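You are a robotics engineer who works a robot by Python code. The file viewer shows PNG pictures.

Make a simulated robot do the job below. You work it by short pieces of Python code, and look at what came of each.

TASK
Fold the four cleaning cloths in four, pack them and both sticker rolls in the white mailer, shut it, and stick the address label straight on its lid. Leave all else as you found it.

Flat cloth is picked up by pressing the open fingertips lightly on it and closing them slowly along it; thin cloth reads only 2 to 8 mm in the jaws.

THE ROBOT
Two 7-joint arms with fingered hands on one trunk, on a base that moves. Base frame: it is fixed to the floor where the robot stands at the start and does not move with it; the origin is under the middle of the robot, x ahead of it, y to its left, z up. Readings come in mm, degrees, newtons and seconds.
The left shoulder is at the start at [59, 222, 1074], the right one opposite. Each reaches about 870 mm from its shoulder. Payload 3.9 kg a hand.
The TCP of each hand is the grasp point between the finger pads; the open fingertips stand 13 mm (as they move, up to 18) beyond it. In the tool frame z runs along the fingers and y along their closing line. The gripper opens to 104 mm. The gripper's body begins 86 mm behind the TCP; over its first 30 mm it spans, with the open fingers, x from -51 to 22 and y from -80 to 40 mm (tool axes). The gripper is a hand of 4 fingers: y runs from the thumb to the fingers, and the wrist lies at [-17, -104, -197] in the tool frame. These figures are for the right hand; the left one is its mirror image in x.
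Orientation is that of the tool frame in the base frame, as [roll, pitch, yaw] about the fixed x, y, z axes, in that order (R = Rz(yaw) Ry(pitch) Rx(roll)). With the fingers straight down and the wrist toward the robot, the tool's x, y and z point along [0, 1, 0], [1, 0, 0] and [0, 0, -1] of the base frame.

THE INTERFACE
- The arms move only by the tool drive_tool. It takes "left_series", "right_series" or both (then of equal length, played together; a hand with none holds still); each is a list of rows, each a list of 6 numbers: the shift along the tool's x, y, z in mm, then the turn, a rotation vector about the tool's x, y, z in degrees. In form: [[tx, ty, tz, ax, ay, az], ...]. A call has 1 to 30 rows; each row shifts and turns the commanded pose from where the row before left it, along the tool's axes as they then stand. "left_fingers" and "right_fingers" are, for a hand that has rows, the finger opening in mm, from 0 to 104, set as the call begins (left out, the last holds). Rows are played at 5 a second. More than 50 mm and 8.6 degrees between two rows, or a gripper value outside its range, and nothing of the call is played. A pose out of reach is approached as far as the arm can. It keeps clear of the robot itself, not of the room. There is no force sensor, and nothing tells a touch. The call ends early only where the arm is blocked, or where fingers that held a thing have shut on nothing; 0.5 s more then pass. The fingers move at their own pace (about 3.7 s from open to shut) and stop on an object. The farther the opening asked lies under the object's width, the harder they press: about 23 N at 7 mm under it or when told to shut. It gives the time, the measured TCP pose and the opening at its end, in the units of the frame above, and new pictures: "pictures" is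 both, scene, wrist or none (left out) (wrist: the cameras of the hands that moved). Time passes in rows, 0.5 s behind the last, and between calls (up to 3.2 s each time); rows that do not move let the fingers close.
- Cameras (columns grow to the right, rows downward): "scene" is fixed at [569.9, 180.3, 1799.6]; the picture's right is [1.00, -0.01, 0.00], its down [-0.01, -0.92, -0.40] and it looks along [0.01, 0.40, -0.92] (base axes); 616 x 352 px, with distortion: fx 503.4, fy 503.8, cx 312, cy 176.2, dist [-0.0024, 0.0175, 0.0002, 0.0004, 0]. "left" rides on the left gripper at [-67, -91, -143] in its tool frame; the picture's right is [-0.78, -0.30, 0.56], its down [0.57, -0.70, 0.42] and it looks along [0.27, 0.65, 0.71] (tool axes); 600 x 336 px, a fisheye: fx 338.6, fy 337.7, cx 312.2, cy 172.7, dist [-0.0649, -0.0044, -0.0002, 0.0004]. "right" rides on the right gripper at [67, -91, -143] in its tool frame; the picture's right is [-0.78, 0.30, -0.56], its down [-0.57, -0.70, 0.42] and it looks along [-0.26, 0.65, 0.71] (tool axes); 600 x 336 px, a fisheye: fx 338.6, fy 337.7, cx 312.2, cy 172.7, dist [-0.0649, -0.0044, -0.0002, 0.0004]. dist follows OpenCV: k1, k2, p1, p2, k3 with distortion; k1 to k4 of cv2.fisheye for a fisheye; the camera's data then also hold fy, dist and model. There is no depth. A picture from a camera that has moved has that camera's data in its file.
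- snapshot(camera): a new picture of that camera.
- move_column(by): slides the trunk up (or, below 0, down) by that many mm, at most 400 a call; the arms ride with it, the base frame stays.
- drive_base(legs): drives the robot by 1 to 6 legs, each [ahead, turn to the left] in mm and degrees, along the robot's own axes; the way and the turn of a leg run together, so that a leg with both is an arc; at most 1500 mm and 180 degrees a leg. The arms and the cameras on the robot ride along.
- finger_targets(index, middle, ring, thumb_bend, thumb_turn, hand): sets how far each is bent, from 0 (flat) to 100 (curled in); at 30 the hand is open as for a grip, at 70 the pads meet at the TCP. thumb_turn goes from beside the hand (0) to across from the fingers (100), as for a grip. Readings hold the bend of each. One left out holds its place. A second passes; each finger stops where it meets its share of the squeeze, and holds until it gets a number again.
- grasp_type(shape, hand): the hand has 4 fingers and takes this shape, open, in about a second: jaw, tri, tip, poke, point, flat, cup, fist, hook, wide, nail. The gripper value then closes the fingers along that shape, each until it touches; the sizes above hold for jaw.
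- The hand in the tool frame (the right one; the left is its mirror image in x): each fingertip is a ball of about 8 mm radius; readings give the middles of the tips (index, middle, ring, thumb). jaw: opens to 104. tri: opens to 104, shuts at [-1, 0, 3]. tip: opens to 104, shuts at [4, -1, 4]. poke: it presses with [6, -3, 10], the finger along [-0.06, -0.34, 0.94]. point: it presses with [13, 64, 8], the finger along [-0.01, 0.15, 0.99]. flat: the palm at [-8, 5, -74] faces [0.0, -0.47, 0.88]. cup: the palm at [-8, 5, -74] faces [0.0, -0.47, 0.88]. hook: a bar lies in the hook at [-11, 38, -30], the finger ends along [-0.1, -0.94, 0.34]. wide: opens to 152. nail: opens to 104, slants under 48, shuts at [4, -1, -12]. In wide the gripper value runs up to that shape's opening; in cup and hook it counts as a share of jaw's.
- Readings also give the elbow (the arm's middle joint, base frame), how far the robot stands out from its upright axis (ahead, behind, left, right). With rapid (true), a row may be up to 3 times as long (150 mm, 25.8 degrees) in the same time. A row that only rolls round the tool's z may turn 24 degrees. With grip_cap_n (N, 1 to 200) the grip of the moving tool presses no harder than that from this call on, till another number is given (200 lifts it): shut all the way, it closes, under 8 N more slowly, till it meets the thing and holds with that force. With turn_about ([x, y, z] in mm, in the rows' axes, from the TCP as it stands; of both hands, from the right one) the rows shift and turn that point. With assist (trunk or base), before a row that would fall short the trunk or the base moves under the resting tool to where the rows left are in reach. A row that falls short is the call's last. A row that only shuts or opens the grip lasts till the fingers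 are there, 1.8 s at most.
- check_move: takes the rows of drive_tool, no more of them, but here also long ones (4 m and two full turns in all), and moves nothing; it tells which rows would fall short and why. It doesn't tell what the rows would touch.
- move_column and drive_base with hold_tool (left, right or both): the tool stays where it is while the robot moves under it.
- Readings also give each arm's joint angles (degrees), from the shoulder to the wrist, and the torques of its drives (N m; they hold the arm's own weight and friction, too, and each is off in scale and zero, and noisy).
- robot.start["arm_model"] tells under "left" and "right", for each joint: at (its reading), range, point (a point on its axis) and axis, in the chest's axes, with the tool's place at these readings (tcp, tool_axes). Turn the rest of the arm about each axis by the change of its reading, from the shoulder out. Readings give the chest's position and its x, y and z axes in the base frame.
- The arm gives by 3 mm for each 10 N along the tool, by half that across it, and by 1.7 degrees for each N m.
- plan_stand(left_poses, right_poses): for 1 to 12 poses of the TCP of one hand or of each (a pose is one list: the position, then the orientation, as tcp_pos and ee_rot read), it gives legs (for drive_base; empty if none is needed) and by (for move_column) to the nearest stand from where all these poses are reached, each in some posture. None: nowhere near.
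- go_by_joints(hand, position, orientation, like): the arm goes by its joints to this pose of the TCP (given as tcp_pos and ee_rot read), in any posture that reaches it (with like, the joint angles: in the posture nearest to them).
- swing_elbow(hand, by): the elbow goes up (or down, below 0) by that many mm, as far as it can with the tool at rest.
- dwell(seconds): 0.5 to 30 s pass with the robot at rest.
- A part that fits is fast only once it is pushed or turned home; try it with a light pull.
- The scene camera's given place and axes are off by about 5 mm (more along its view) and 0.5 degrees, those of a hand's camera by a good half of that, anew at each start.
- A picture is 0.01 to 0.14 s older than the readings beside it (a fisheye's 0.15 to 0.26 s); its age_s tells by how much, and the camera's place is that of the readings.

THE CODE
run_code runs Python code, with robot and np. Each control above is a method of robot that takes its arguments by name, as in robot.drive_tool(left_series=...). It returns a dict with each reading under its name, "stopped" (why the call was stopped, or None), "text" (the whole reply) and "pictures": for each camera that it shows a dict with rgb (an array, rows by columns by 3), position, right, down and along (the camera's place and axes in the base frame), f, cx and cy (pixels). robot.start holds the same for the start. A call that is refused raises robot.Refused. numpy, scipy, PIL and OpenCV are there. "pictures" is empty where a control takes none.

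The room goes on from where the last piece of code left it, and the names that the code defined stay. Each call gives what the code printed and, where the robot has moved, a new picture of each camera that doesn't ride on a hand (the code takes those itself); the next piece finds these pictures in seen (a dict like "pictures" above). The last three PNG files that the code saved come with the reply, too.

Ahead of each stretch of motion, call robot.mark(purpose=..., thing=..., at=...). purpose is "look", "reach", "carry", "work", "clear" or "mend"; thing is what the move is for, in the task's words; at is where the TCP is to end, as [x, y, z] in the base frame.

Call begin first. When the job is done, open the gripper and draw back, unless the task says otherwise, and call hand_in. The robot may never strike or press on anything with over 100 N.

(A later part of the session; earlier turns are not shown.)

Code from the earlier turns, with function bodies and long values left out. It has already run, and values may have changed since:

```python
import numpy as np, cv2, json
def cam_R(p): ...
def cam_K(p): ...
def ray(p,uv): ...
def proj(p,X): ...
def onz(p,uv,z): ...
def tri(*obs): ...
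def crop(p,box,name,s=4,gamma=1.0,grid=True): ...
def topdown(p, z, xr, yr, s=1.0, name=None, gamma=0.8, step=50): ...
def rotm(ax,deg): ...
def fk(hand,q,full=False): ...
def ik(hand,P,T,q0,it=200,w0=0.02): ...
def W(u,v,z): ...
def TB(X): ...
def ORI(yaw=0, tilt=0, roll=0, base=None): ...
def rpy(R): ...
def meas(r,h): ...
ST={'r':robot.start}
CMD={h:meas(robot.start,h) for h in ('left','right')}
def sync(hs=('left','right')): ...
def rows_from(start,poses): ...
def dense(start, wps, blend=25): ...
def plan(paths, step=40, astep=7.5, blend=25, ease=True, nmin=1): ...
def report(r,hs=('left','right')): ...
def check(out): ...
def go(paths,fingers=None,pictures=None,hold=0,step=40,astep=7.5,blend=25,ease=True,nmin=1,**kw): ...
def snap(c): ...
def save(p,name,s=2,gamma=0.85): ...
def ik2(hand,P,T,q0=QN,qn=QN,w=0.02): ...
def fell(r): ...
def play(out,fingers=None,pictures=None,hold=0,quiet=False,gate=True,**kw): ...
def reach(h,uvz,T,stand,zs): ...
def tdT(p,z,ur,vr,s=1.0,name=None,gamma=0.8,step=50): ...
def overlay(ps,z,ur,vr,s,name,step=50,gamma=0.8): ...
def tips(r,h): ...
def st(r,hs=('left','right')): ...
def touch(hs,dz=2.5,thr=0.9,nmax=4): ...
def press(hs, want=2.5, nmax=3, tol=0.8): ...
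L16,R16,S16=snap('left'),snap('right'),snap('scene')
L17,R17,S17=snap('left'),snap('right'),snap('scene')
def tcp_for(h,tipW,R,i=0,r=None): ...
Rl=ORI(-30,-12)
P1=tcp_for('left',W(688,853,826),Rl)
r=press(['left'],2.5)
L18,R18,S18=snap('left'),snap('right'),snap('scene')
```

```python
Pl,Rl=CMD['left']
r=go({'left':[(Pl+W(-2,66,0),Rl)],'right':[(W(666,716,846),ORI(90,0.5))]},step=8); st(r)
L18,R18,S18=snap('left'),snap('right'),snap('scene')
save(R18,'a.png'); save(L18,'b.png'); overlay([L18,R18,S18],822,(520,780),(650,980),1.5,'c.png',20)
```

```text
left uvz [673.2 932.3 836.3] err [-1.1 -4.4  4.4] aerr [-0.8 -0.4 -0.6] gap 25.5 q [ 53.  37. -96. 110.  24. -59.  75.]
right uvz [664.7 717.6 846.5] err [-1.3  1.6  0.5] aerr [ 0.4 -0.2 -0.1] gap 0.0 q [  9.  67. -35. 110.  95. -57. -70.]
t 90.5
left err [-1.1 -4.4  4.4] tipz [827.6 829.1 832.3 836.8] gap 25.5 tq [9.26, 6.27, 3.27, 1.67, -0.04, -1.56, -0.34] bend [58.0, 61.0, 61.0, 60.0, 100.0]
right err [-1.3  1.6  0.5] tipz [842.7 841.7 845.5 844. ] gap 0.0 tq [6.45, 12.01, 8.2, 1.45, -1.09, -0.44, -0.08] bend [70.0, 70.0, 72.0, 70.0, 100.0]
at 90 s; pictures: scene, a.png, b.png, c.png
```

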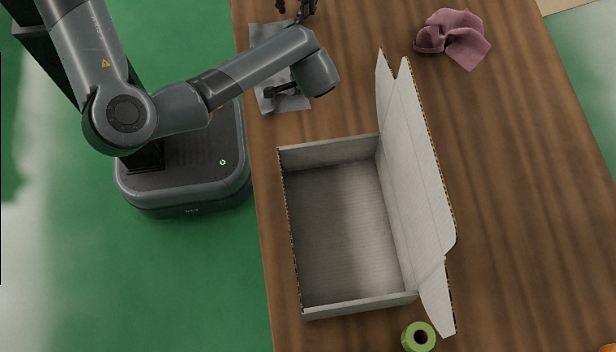

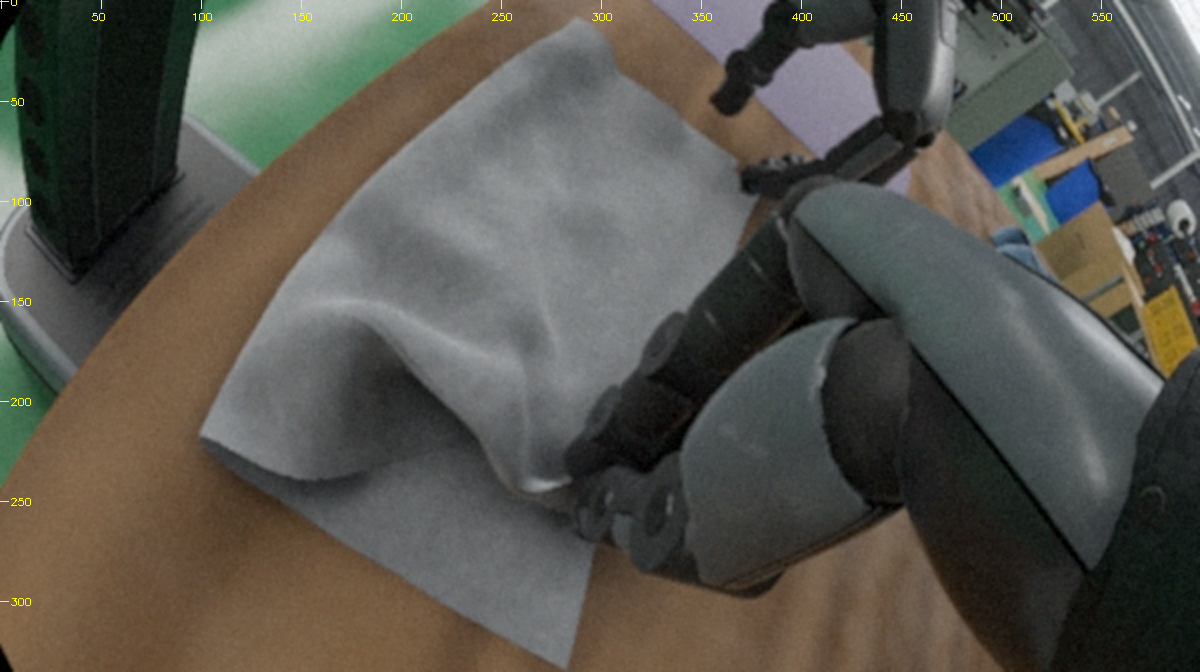

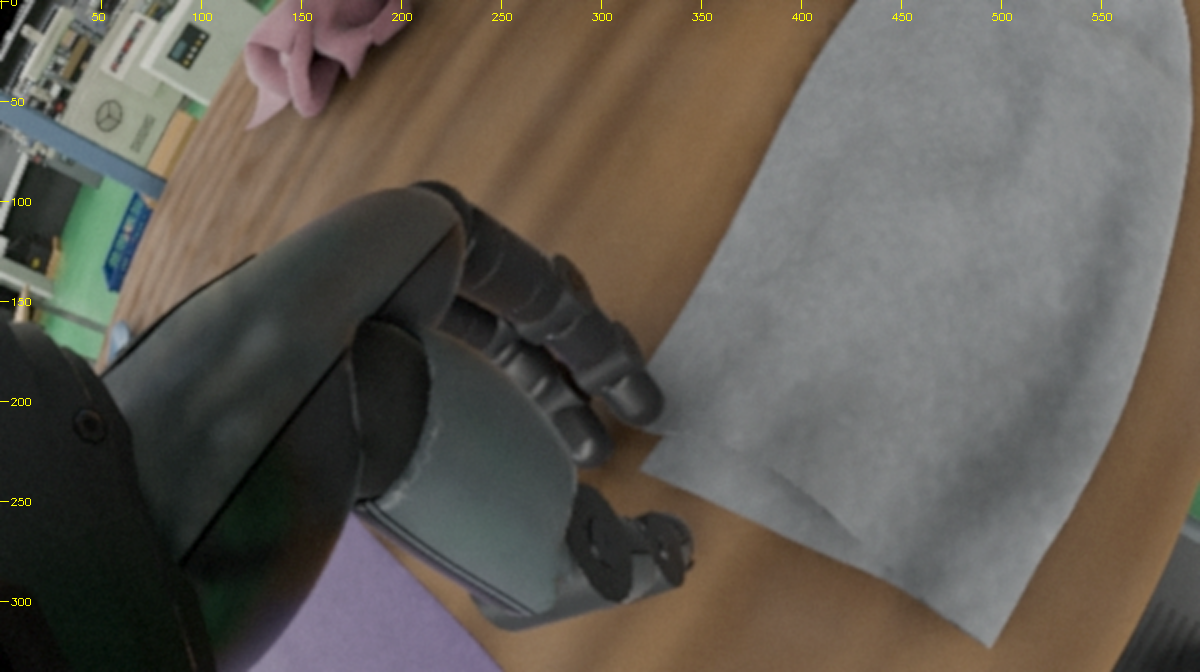

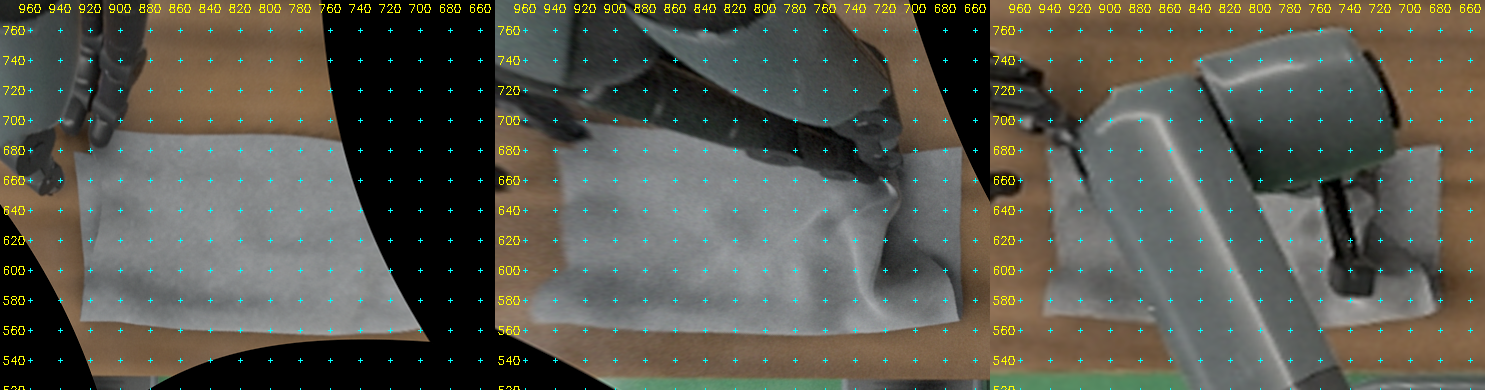

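```python
r=go({'left':[(CMD['left'][0]+W(0,-3,0),CMD['left'][1])],'right':[(W(662,731,888),ORI(90,-8))]},step=10); st(r)
L19,R19,S19=snap('left'),snap('right'),snap('scene')
save(R19,'a.png'); crop(S19,(240,20,340,130),'b.png',8)
```

```text
left uvz [673.9 933.2 835. ] err [-0.4 -0.5  3.1] aerr [-0.2 -0.3 -0.2] gap 24.1 q [ 54.  37. -96. 109.  24. -59.  75.]
right uvz [660.6 730.7 888.6] err [-1.4 -0.3  0.6] aerr [ 0.1 -0.   0. ] gap 0.0 q [ 13.  72. -38. 121.  85. -59. -53.]
t 92.0
left err [-0.4 -0.5  3.1] tipz [826.8 827.8 831.1 835.7] gap 24.1 tq [10.87, 1.23, 5.43, 3.91, -0.61, -0.02, -0.01] bend [62.0, 61.0, 61.0, 60.0, 100.0]
right err [-1.4 -0.3  0.6] tipz [884.7 883.2 887.5 887.5] gap 0.0 tq [7.55, 8.93, 7.68, 3.43, -0.4, 0.18, -0.05] bend [70.0, 71.0, 72.0, 69.0, 100.0]
at 92 s; pictures: scene, a.png, b.png
```

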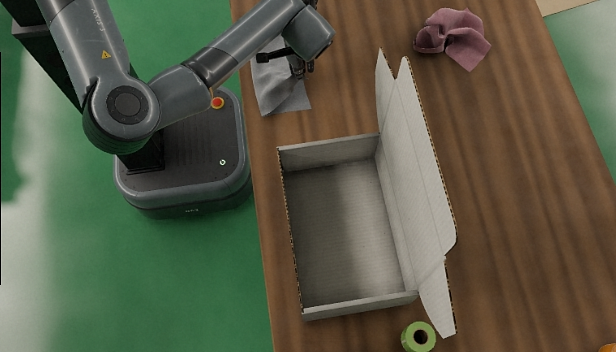

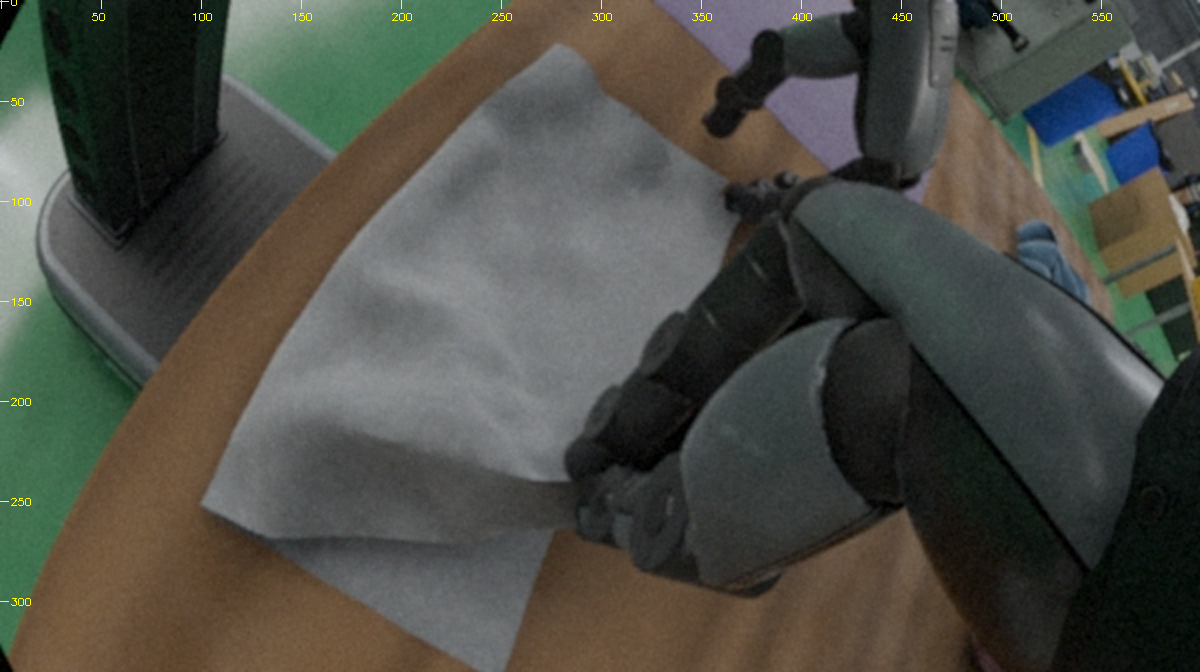

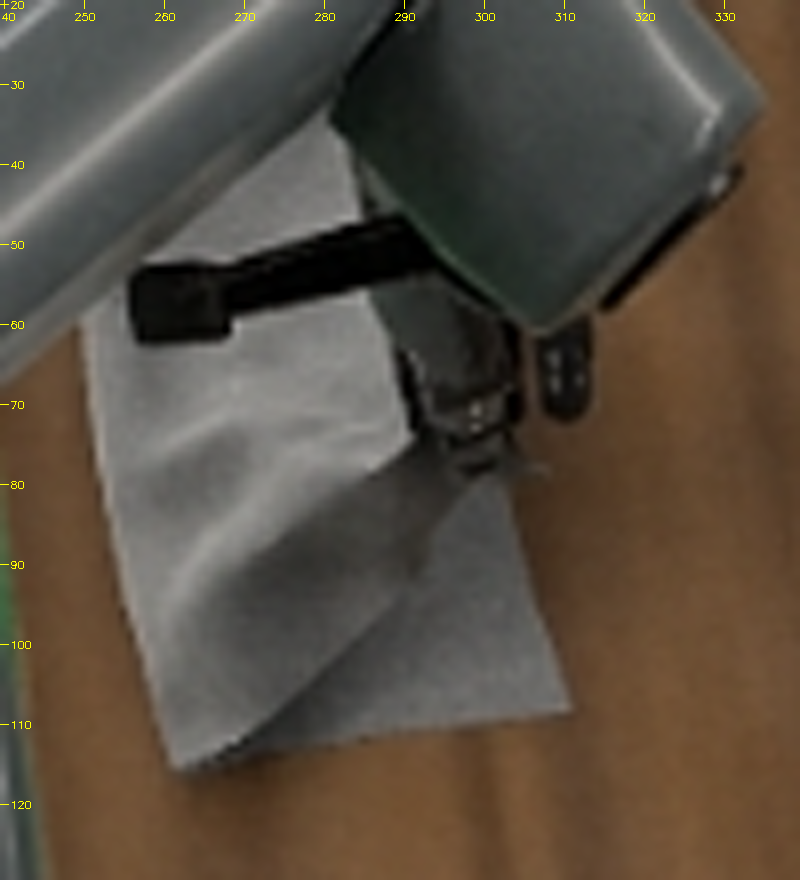

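```python
r=go({'right':[(W(666,738,858),ORI(90,-8)),(W(667,733,841),ORI(90,0))]},step=10,quiet=True)
Ra=snap('right')
r=go({'right':[(W(667,708,838),ORI(90,1))]},fingers={'right':54},nmin=9,ease=False)
L19,R19,S19=snap('left'),snap('right'),snap('scene')
save(Ra,'a.png'); save(R19,'b.png'); crop(S19,(240,20,340,130),'c.png',8)
```

```text
right uvz [665.5 707.2 838.9] err [-1.5 -0.8  0.9] aerr [-0.4 -0.2  0.1] gap 52.9 q [  9.  67. -36. 108.  96. -57. -72.]
t 96.0
at 96 s; pictures: scene, a.png, b.png, c.png
```

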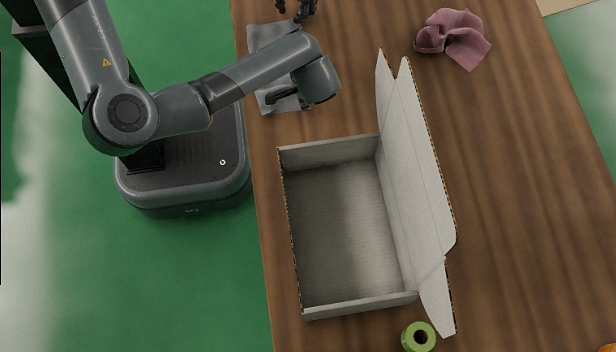

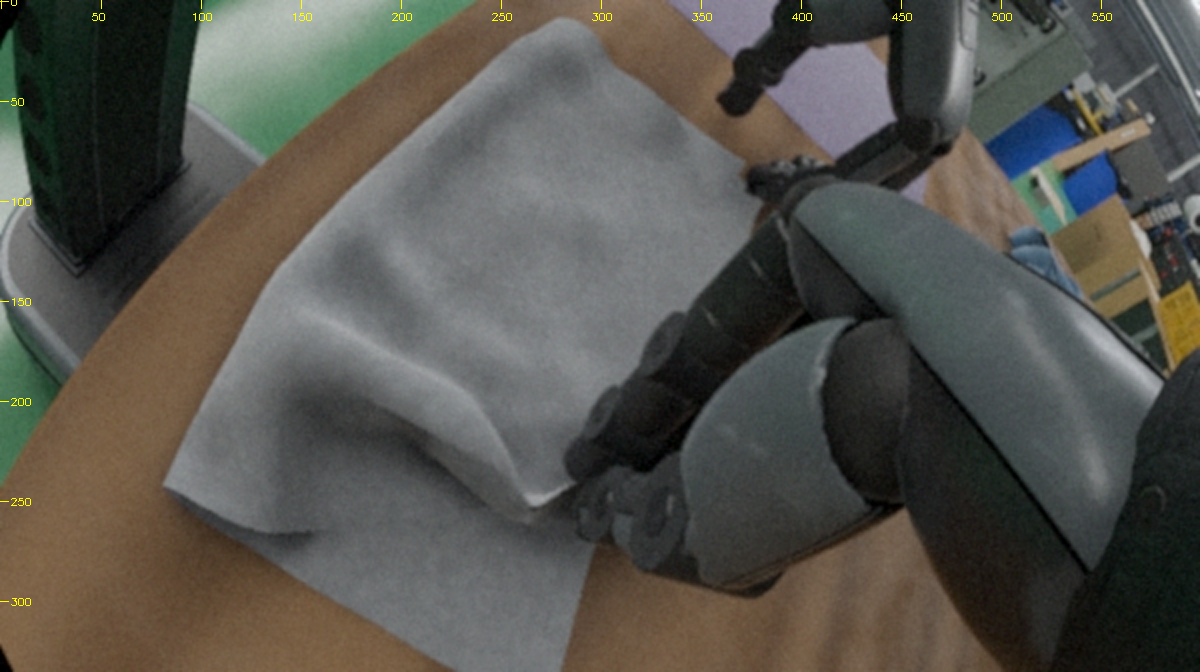

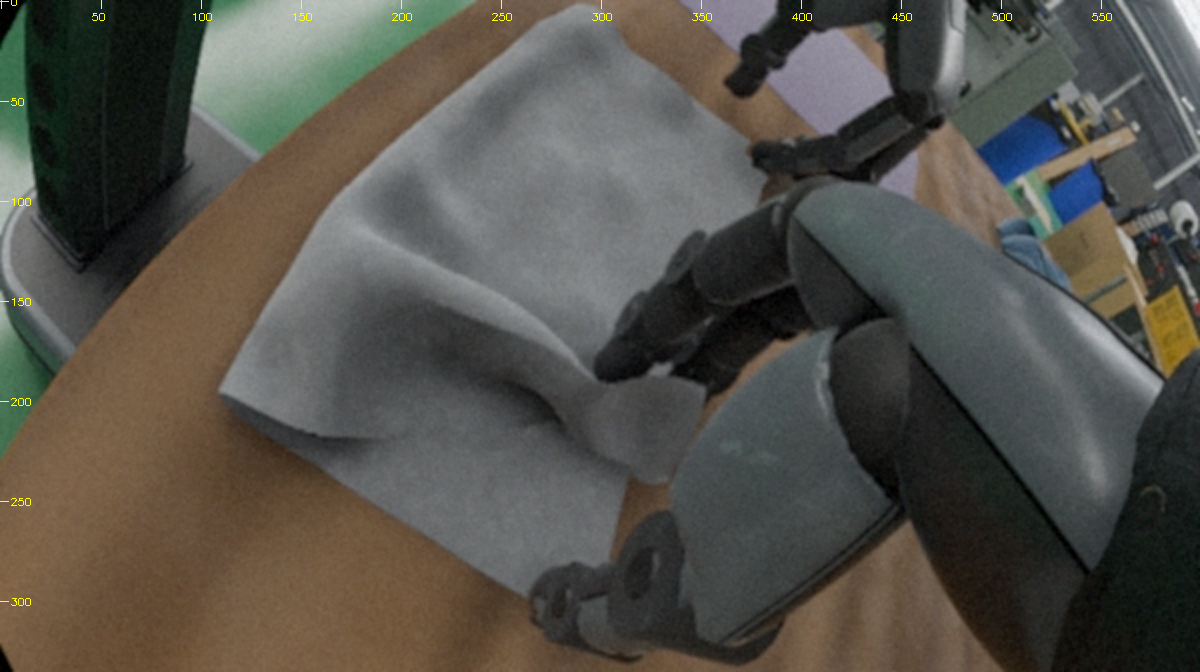

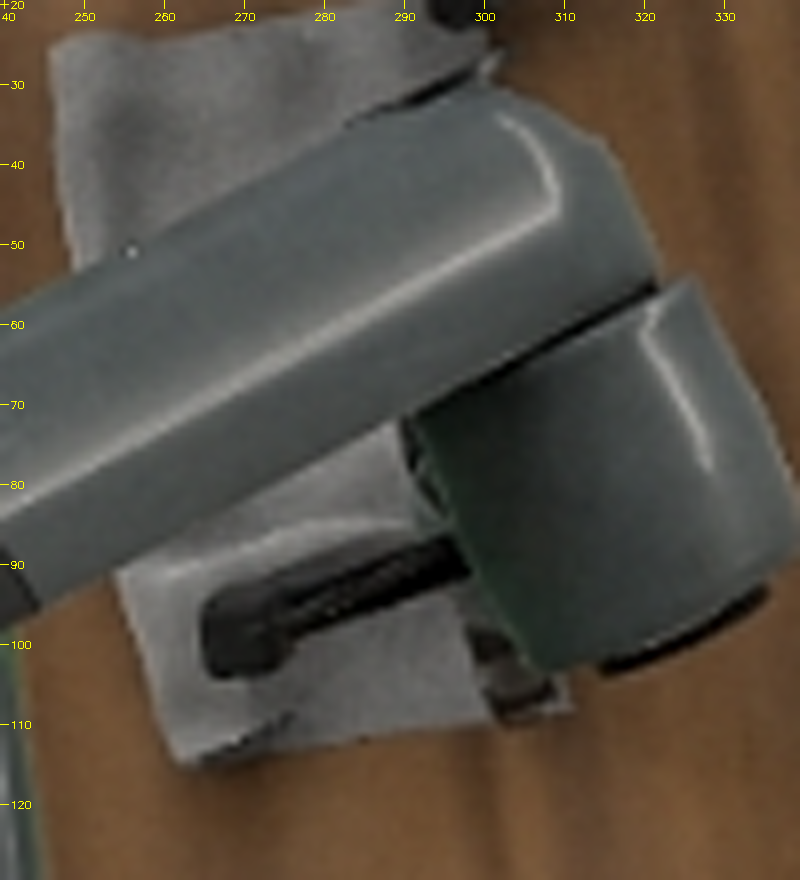

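```python
Rs=[snap('right')['rgb'].astype(float) for _ in range(4)]
Rm=dict(R19); Rm['rgb']=np.mean(Rs,0).astype(np.uint8)
def enh(p,box,name,s=5,lo=None,hi=None):
    x0,y0,x1,y1=box; q=dict(p); im=p['rgb'].astype(float); c=im[y0:y1,x0:x1]
    lo=np.percentile(c,1) if lo is None else lo; hi=np.percentile(c,99.5) if hi is None else hi
    q['rgb']=np.clip((im-lo)/(hi-lo)*255,0,255).astype(np.uint8); return crop(q,box,name,s,1.0)
enh(Rm,(140,110,380,330),'a.png',5)
print(tips(r,'right'))
for z in (823,835,848): print(z,TB(onz(R19,[(350,193),(330,241),(313,233),(275,206),(185,218),(305,192)],z)))
```

```text
[[655.8 740.9 835.2]
 [675.9 742.4 835.5]
 [698.4 741.8 839. ]
 [665.5 671.2 835.9]]
823 [[691.4 768.2 823. ]
 [687.8 724.6 823. ]
 [674.8 722.6 823. ]
 [645.9 723.4 823. ]
 [605.6 685.1 823. ]
 [659.8 745.2 823. ]]
835 [[684.4 756.6 835. ]
 [681.1 716.3 835. ]
 [669.1 714.4 835. ]
 [642.4 715.2 835. ]
 [605.1 679.8 835. ]
 [655.3 735.3 835. ]]
848 [[676.9 744.  848. ]
 [673.8 707.3 848. ]
 [662.9 705.6 848. ]
 [638.6 706.3 848. ]
 [604.6 674.1 848. ]
 [650.3 724.7 848. ]]
at 96 s; pictures: a.png
```

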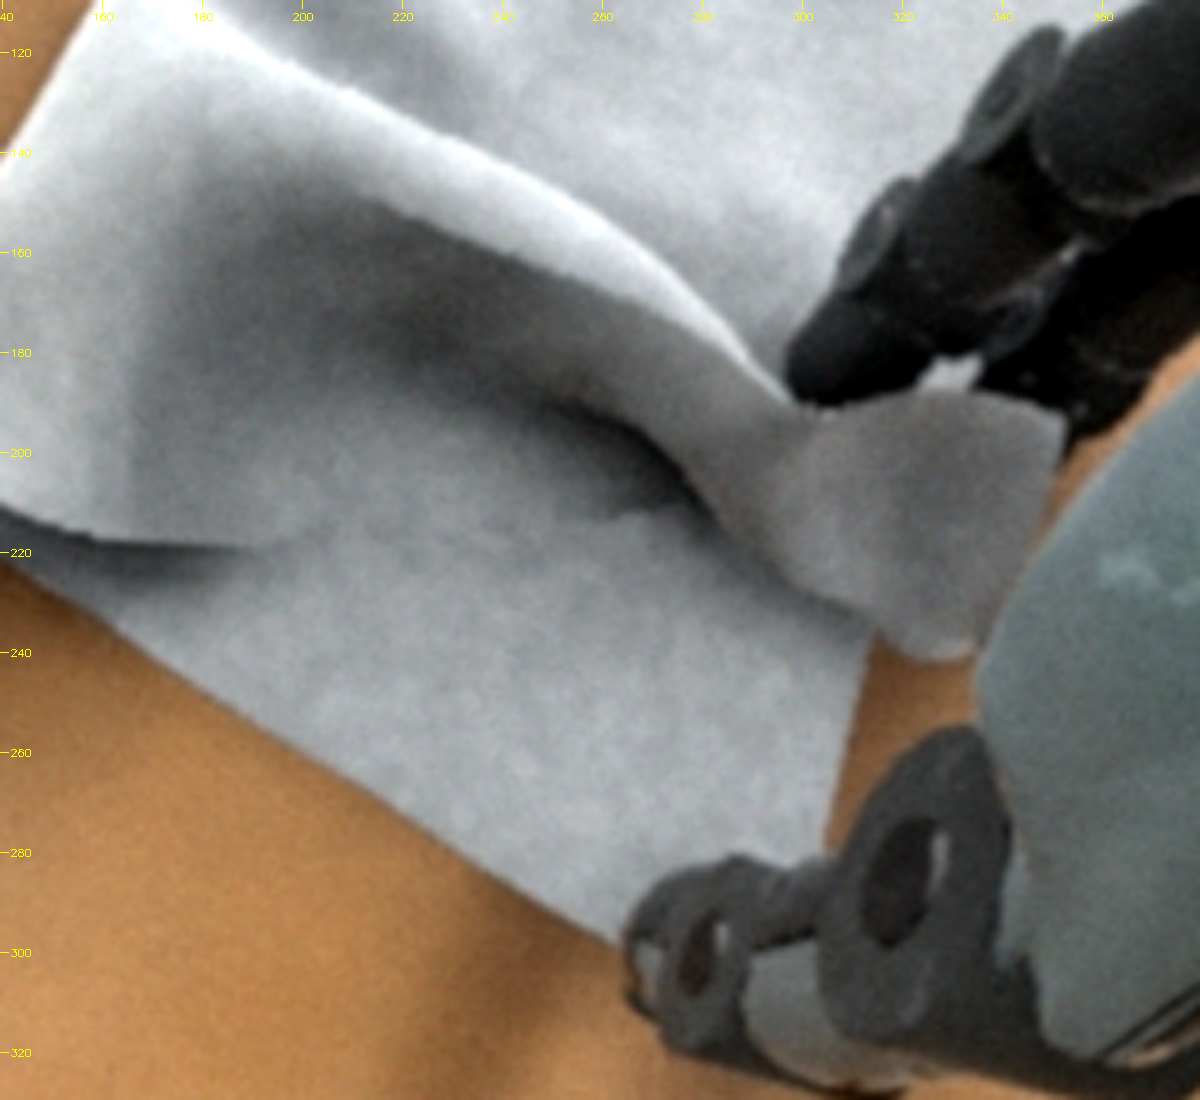

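```python
r=go({'right':[(W(668,731,835.5),ORI(90,0.5))]},fingers={'right':0},nmin=9,ease=False,hold=1,quiet=True)
r=go({'right':[(W(668,742,878),ORI(90,-4)),(W(672,762,858),ORI(90,-8)),(W(676,785,841),ORI(90,-10))]},step=12)
L20,R20,S20=snap('left'),snap('right'),snap('scene')
save(R20,'a.png'); save(L20,'b.png'); crop(S20,(240,20,340,130),'c.png',8)
```

```text
right uvz [675.1 785.2 842. ] err [-0.9  0.2  1. ] aerr [-0.3 -0.1 -0.1] gap 0.0 q [ 19.  59. -48. 115.  71. -60. -46.]
t 100.7
at 101 s; pictures: scene, a.png, b.png, c.png
```

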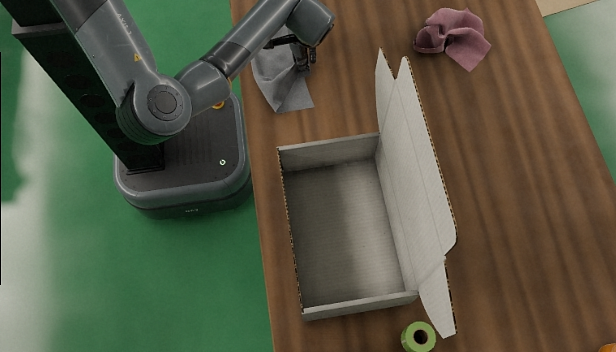

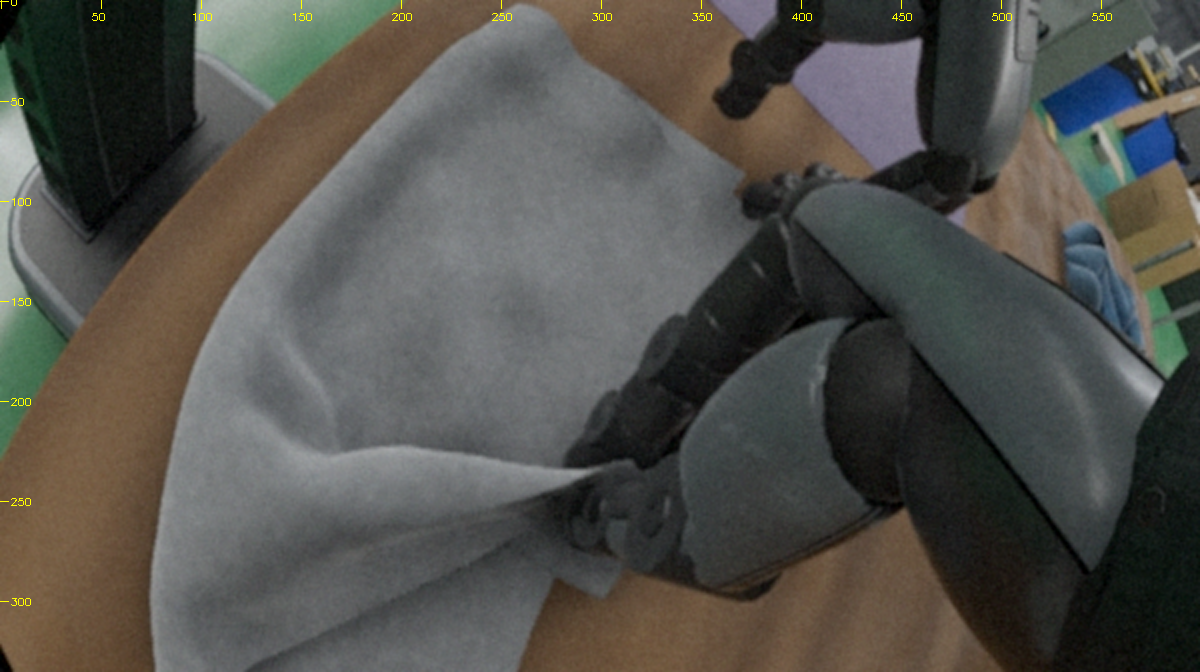

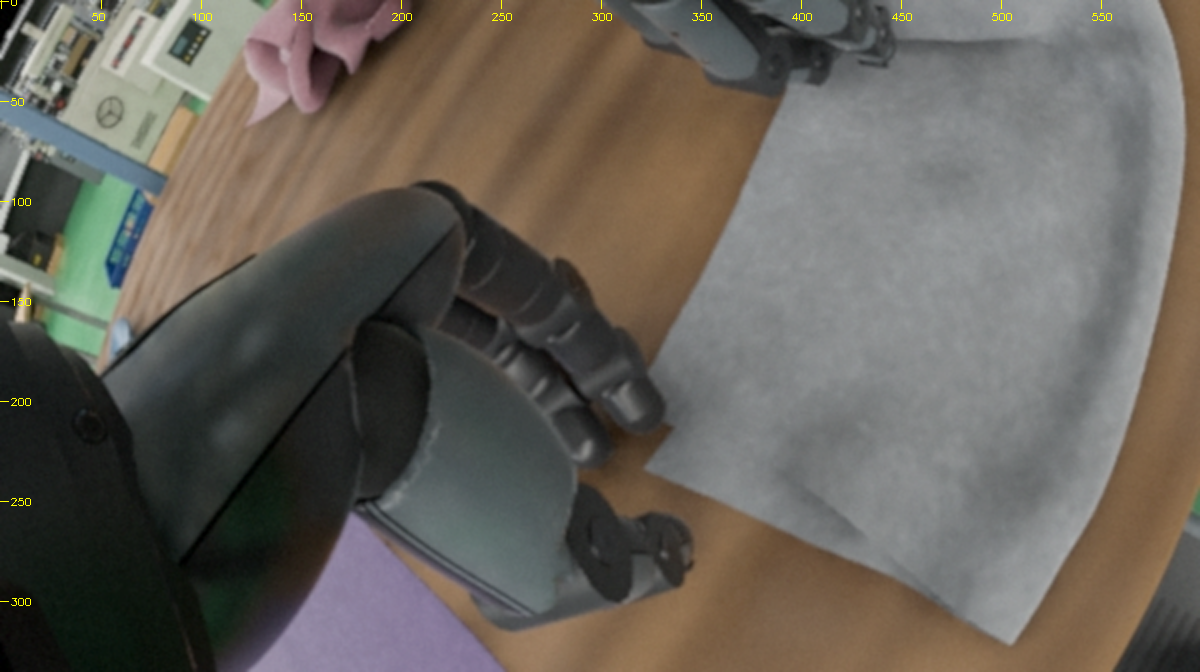

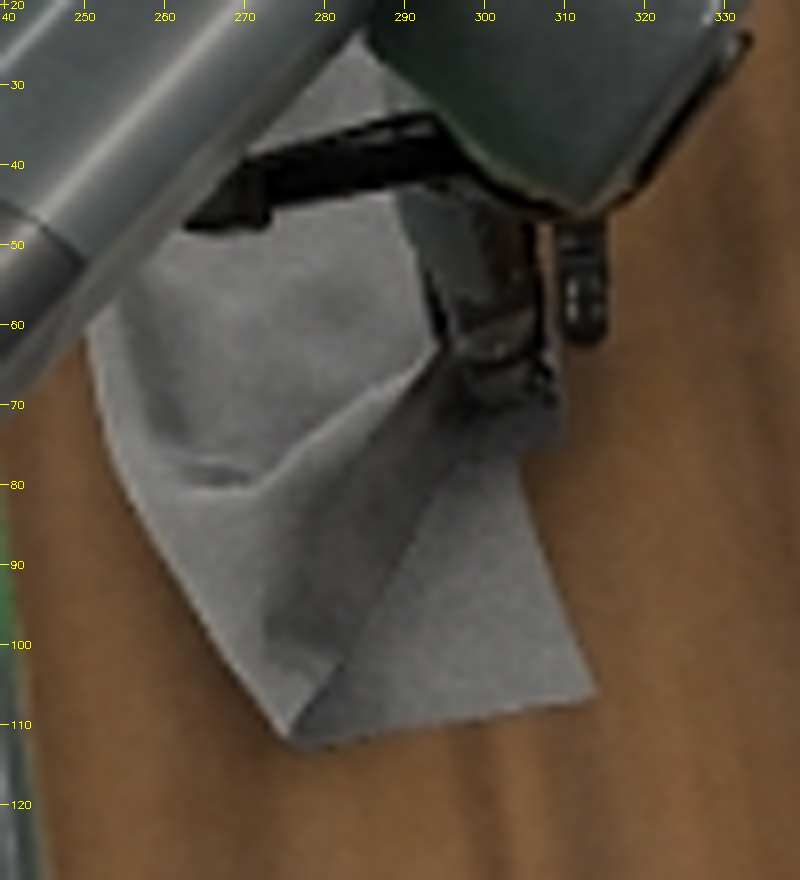

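```python
print(TB(onz(R20,[(303,298),(277,289),(310,283)],823)),TB(onz(S20,[(309.5,75.5),(313.5,106)],822)))
r=go({'right':[(W(679,787,860),ORI(90,18))]},fingers={'right':40},nmin=7,ease=False)
R21=snap('right'); save(R21,'a.png'); print(tips(r,'right')); S21=snap('scene'); crop(S21,(240,20,340,130),'b.png',8)
overlay([R21,S21],823,(540,760),(650,900),2.5,'c.png',20)
```

```text
[[696.7 758.5 823. ]
 [679.5 755.8 823. ]
 [696.7 768.8 823. ]] [[694.6 768.  822. ]
 [690.4 685.4 822. ]]
right uvz [677.7 787.1 860.5] err [-1.3  0.1  0.5] aerr [-0.2 -0.   0.1] gap 40.1 q [ 10.  58. -32. 104. 109. -59. -80.]
t 102.7
[[667.7 815.4 865.8]
 [688.6 814.9 865.5]
 [709.8 813.1 868.8]
 [677.1 760.4 848.8]]
at 103 s; pictures: scene, a.png, b.png, c.png
```

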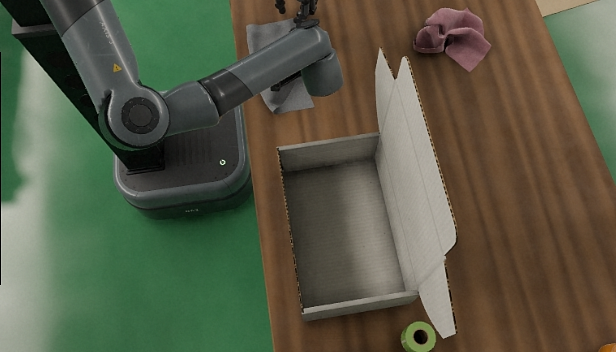

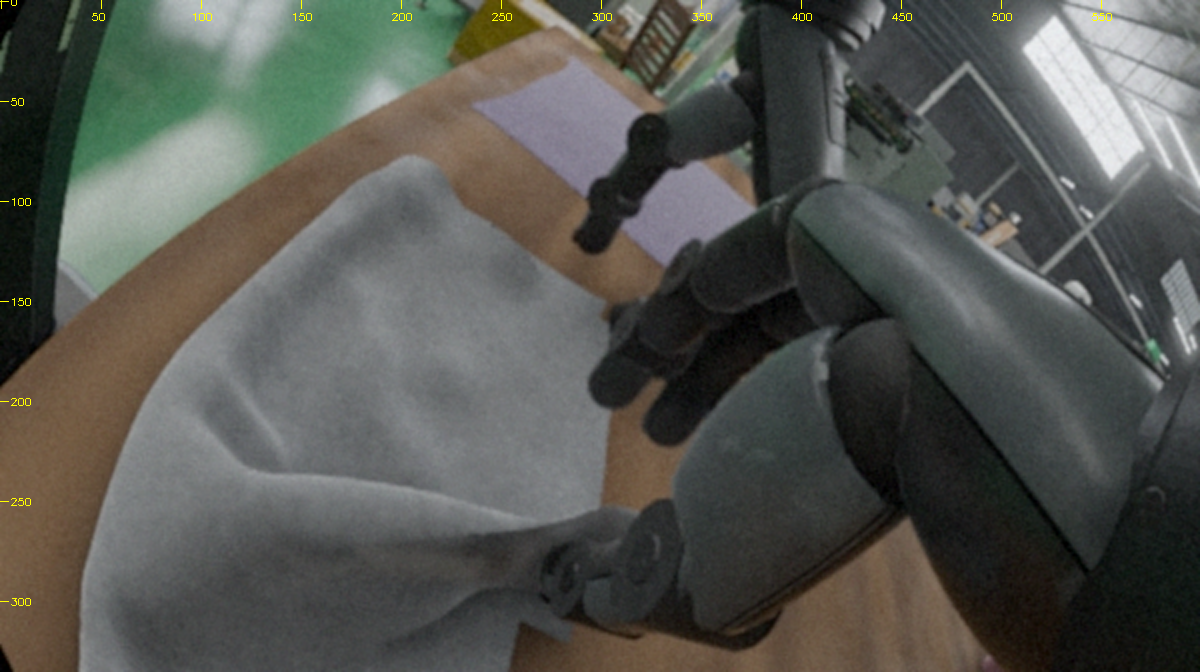

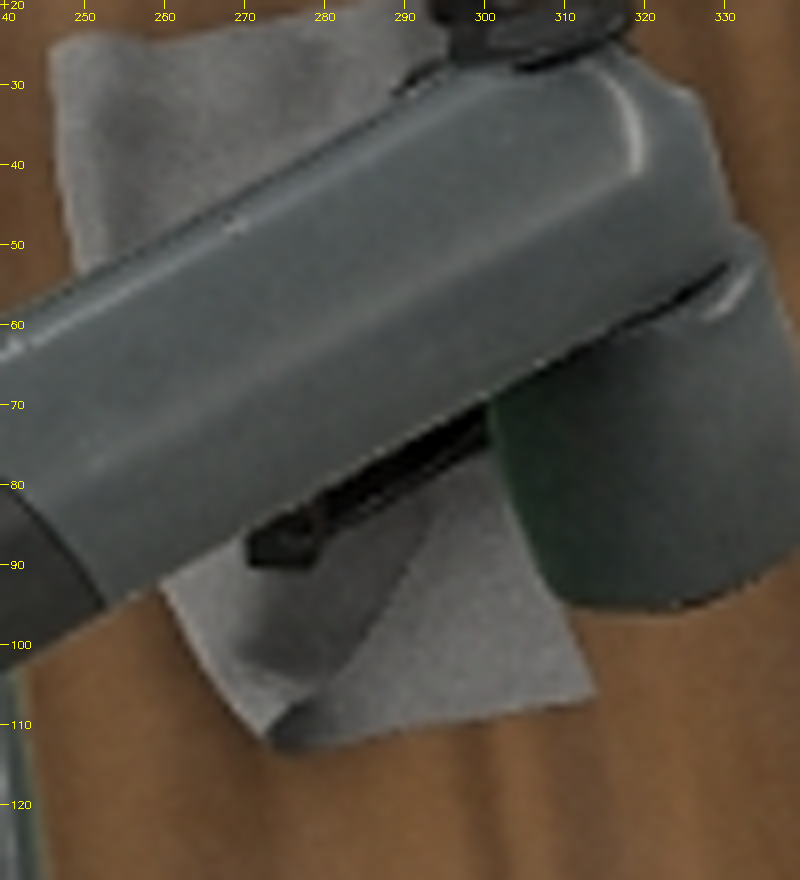

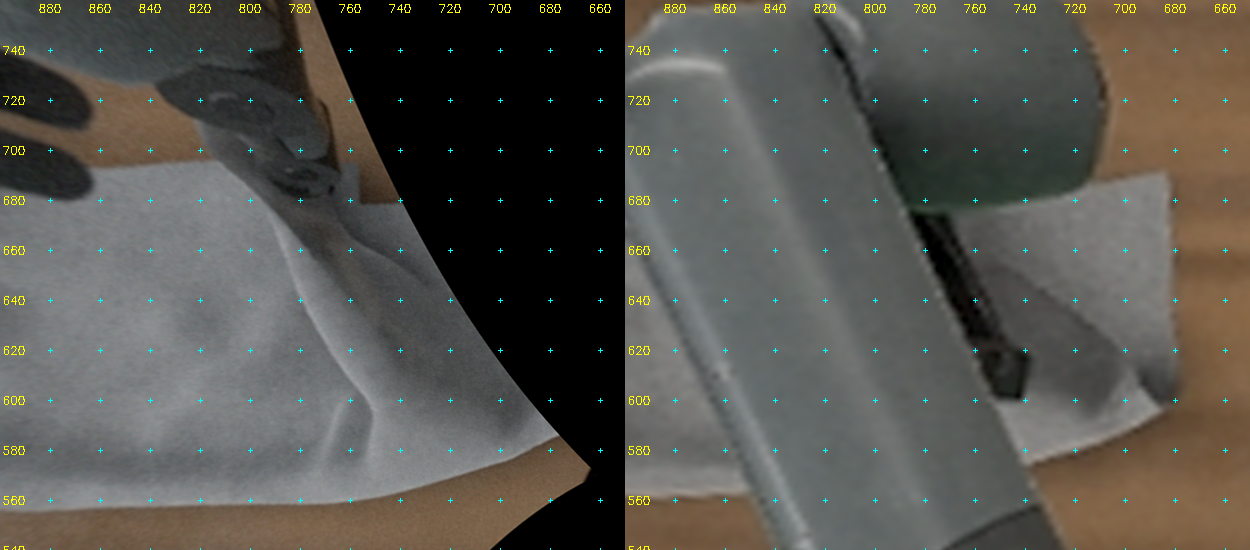

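```python
Rr=ORI(90,18)
P1=tcp_for('right',W(688,762,828.5),Rr,3)
r=go({'right':[(P1+W(0,-4,14),Rr),(P1,Rr)]},step=10,quiet=True)
r=press(['right'],2.0); print(tips(r,'right'))
Ra=snap('right')
P1=CMD['right'][0]
r=go({'right':[(P1+W(3,-60,0),Rr),(P1+W(2,-84,0),Rr)]},step=9); st(r)
L22,R22,S22=snap('left'),snap('right'),snap('scene')
save(Ra,'a.png'); save(R22,'b.png'); overlay([L22,R22,S22],822,(520,780),(650,980),1.5,'c.png',20)
```

```text
touch z {'right': np.float64(843.5)}
right err [-0.9 -0.1  1.9] tipz [848.7 848.5 851.8 832.9] gap 40.5 tq [6.61, 8.0, 6.42, 4.19, 0.08, 0.05, -0.09] bend [55.0, 54.0, 55.0, 54.0, 100.0]
[[677.7 816.8 848.7]
 [698.6 816.3 848.5]
 [719.8 814.6 851.8]
 [687.8 762.6 832.9]]
right uvz [689.2 705.8 843.7] err [-1.4  1.1  2.1] aerr [-0.2 -0.1  0.1] gap 41.2 q [ 10.  59. -28.  91. 116. -68. -92.]
t 106.9
left err [-0.7 -0.7  3.2] tipz [827.5 827.9 831.1 835.8] gap 25.6 tq [10.04, 2.14, 5.15, 3.56, -0.6, -0.04, -0.04] bend [61.0, 61.0, 61.0, 60.0, 100.0]
right err [-1.4  1.1  2.1] tipz [849.  848.8 852.1 832. ] gap 41.2 tq [7.39, 10.66, 6.81, 2.57, -0.23, -0.02, -0.15] bend [55.0, 54.0, 55.0, 54.0, 100.0]
at 107 s; pictures: scene, a.png, b.png, c.png
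```

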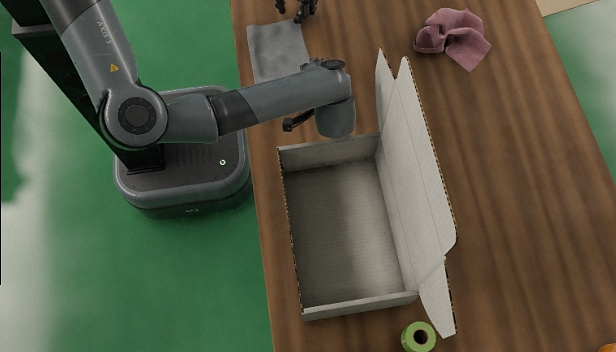

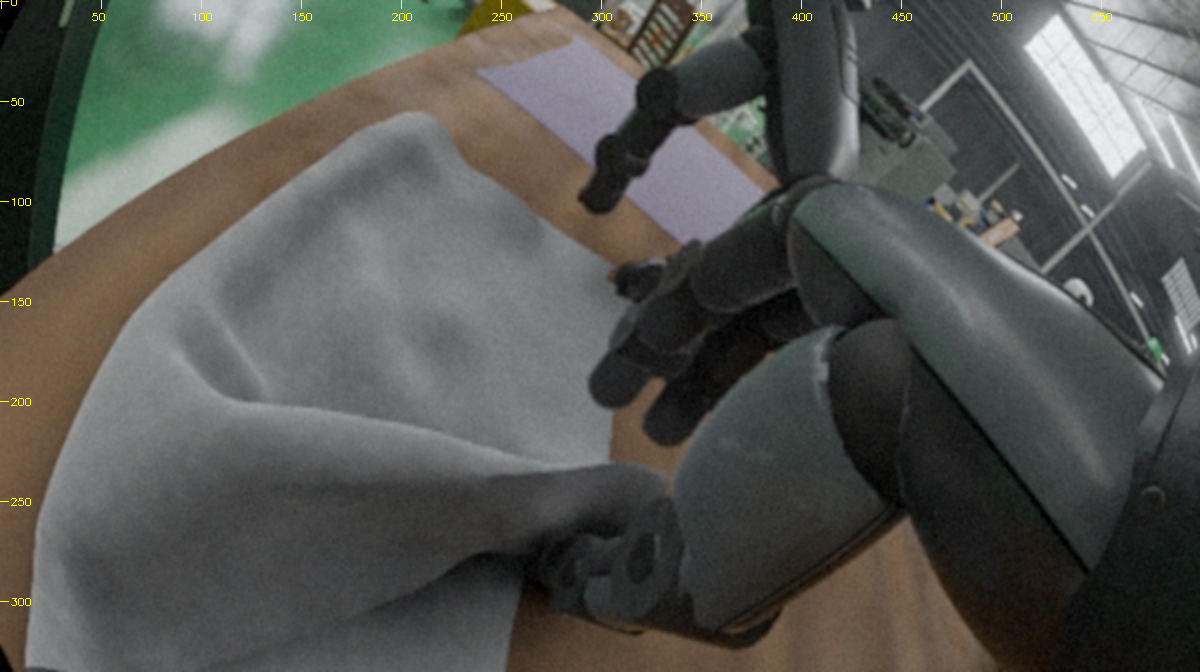

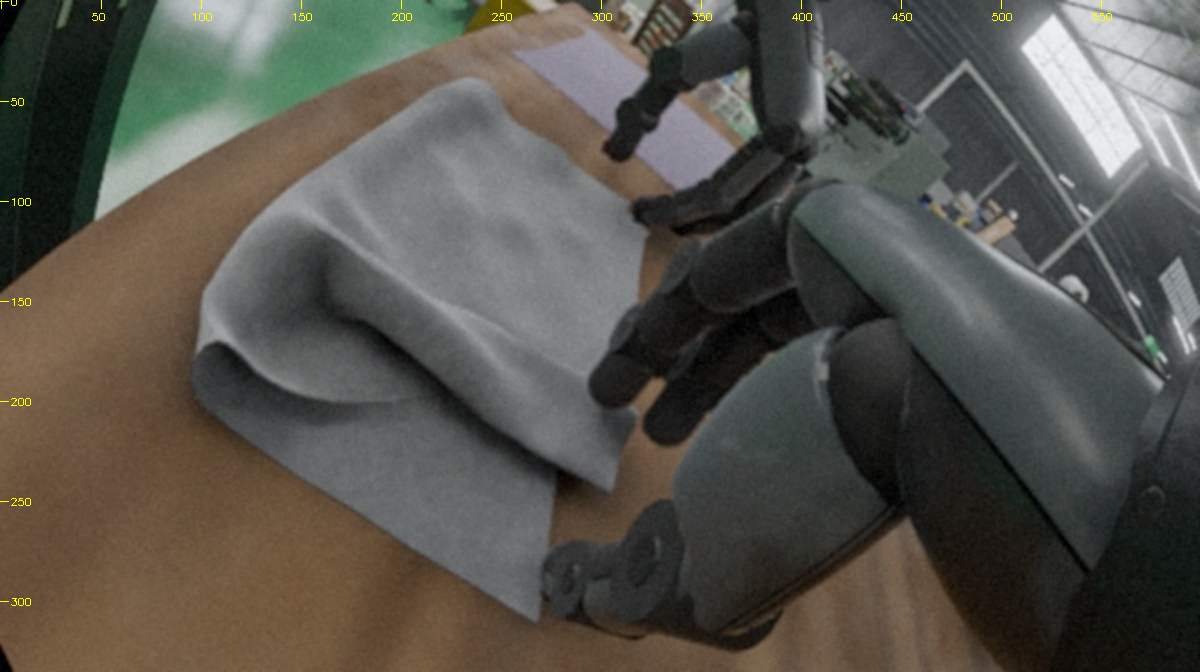

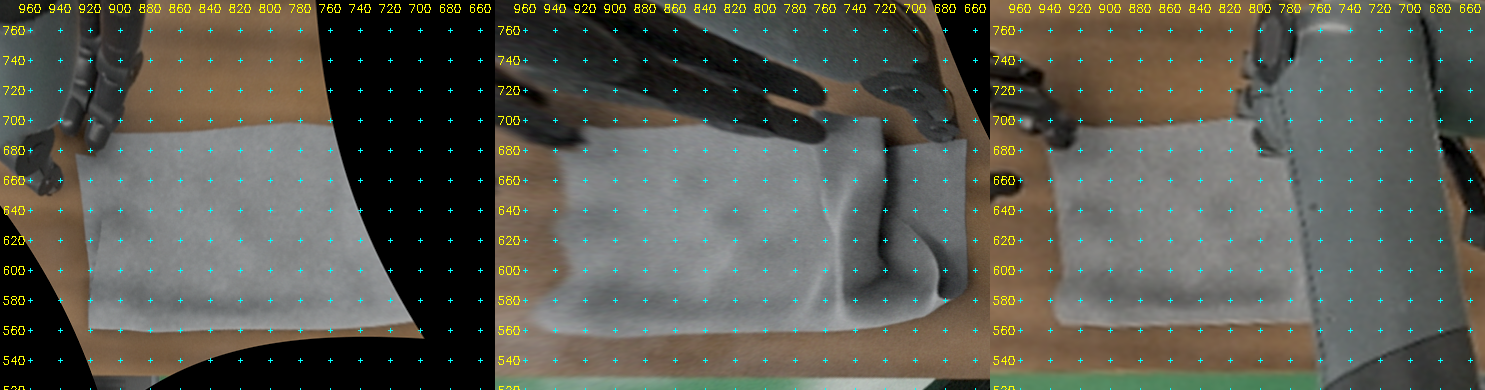

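```python
robot.mark(purpose="reach",thing="grey cleaning cloth",at=W(626,797,833).tolist())
Pl,Rl=CMD['left']; Pr,Rr=CMD['right']
r=go({'left':[(Pl+W(0,3,25),Rl),(W(650,990,920),ORI(-15,-3)),(W(630,1030,960),ORI(-10,0))],
      'right':[(Pr+W(0,3,28),ORI(90,14)),(W(645,770,885),ORI(90,4)),(W(626,797,868),ORI(90,0.5))]},step=[20,35,35],quiet=True)
r=go({'right':[(W(626,797,831.5),ORI(90,0.5))]},fingers={'right':68},step=8)
r=press(['right'],3.5)
L23,R23,S23=snap('left'),snap('right'),snap('scene')
save(R23,'a.png'); save(L23,'b.png'); overlay([L23,R23,S23],822,(520,780),(650,980),1.5,'c.png',20)
print(TB(onz(S22,[(355,115)],1010)), TB(meas(ST['r'],'right')[0]))
```

```text
right uvz [624.9 798.  834.4] err [-1.1  1.   2.9] aerr [-0.  -0.1 -0.1] gap 68.4 q [  9.  64. -45. 120.  80. -50. -54.]
t 110.4
touch z {'right': np.float64(834.4)}
right err [-1.1  1.   2.9] tipz [830.8 830.5 834.7 831.2] gap 68.4 tq [5.15, 6.99, 5.3, 3.85, -0.49, 0.36, -0.06] bend [44.0, 44.0, 44.0, 43.0, 99.0]
[[ 742.1  540.9 1010. ]] [624.9 798.  834.4]
at 110 s; pictures: scene, a.png, b.png, c.png
```

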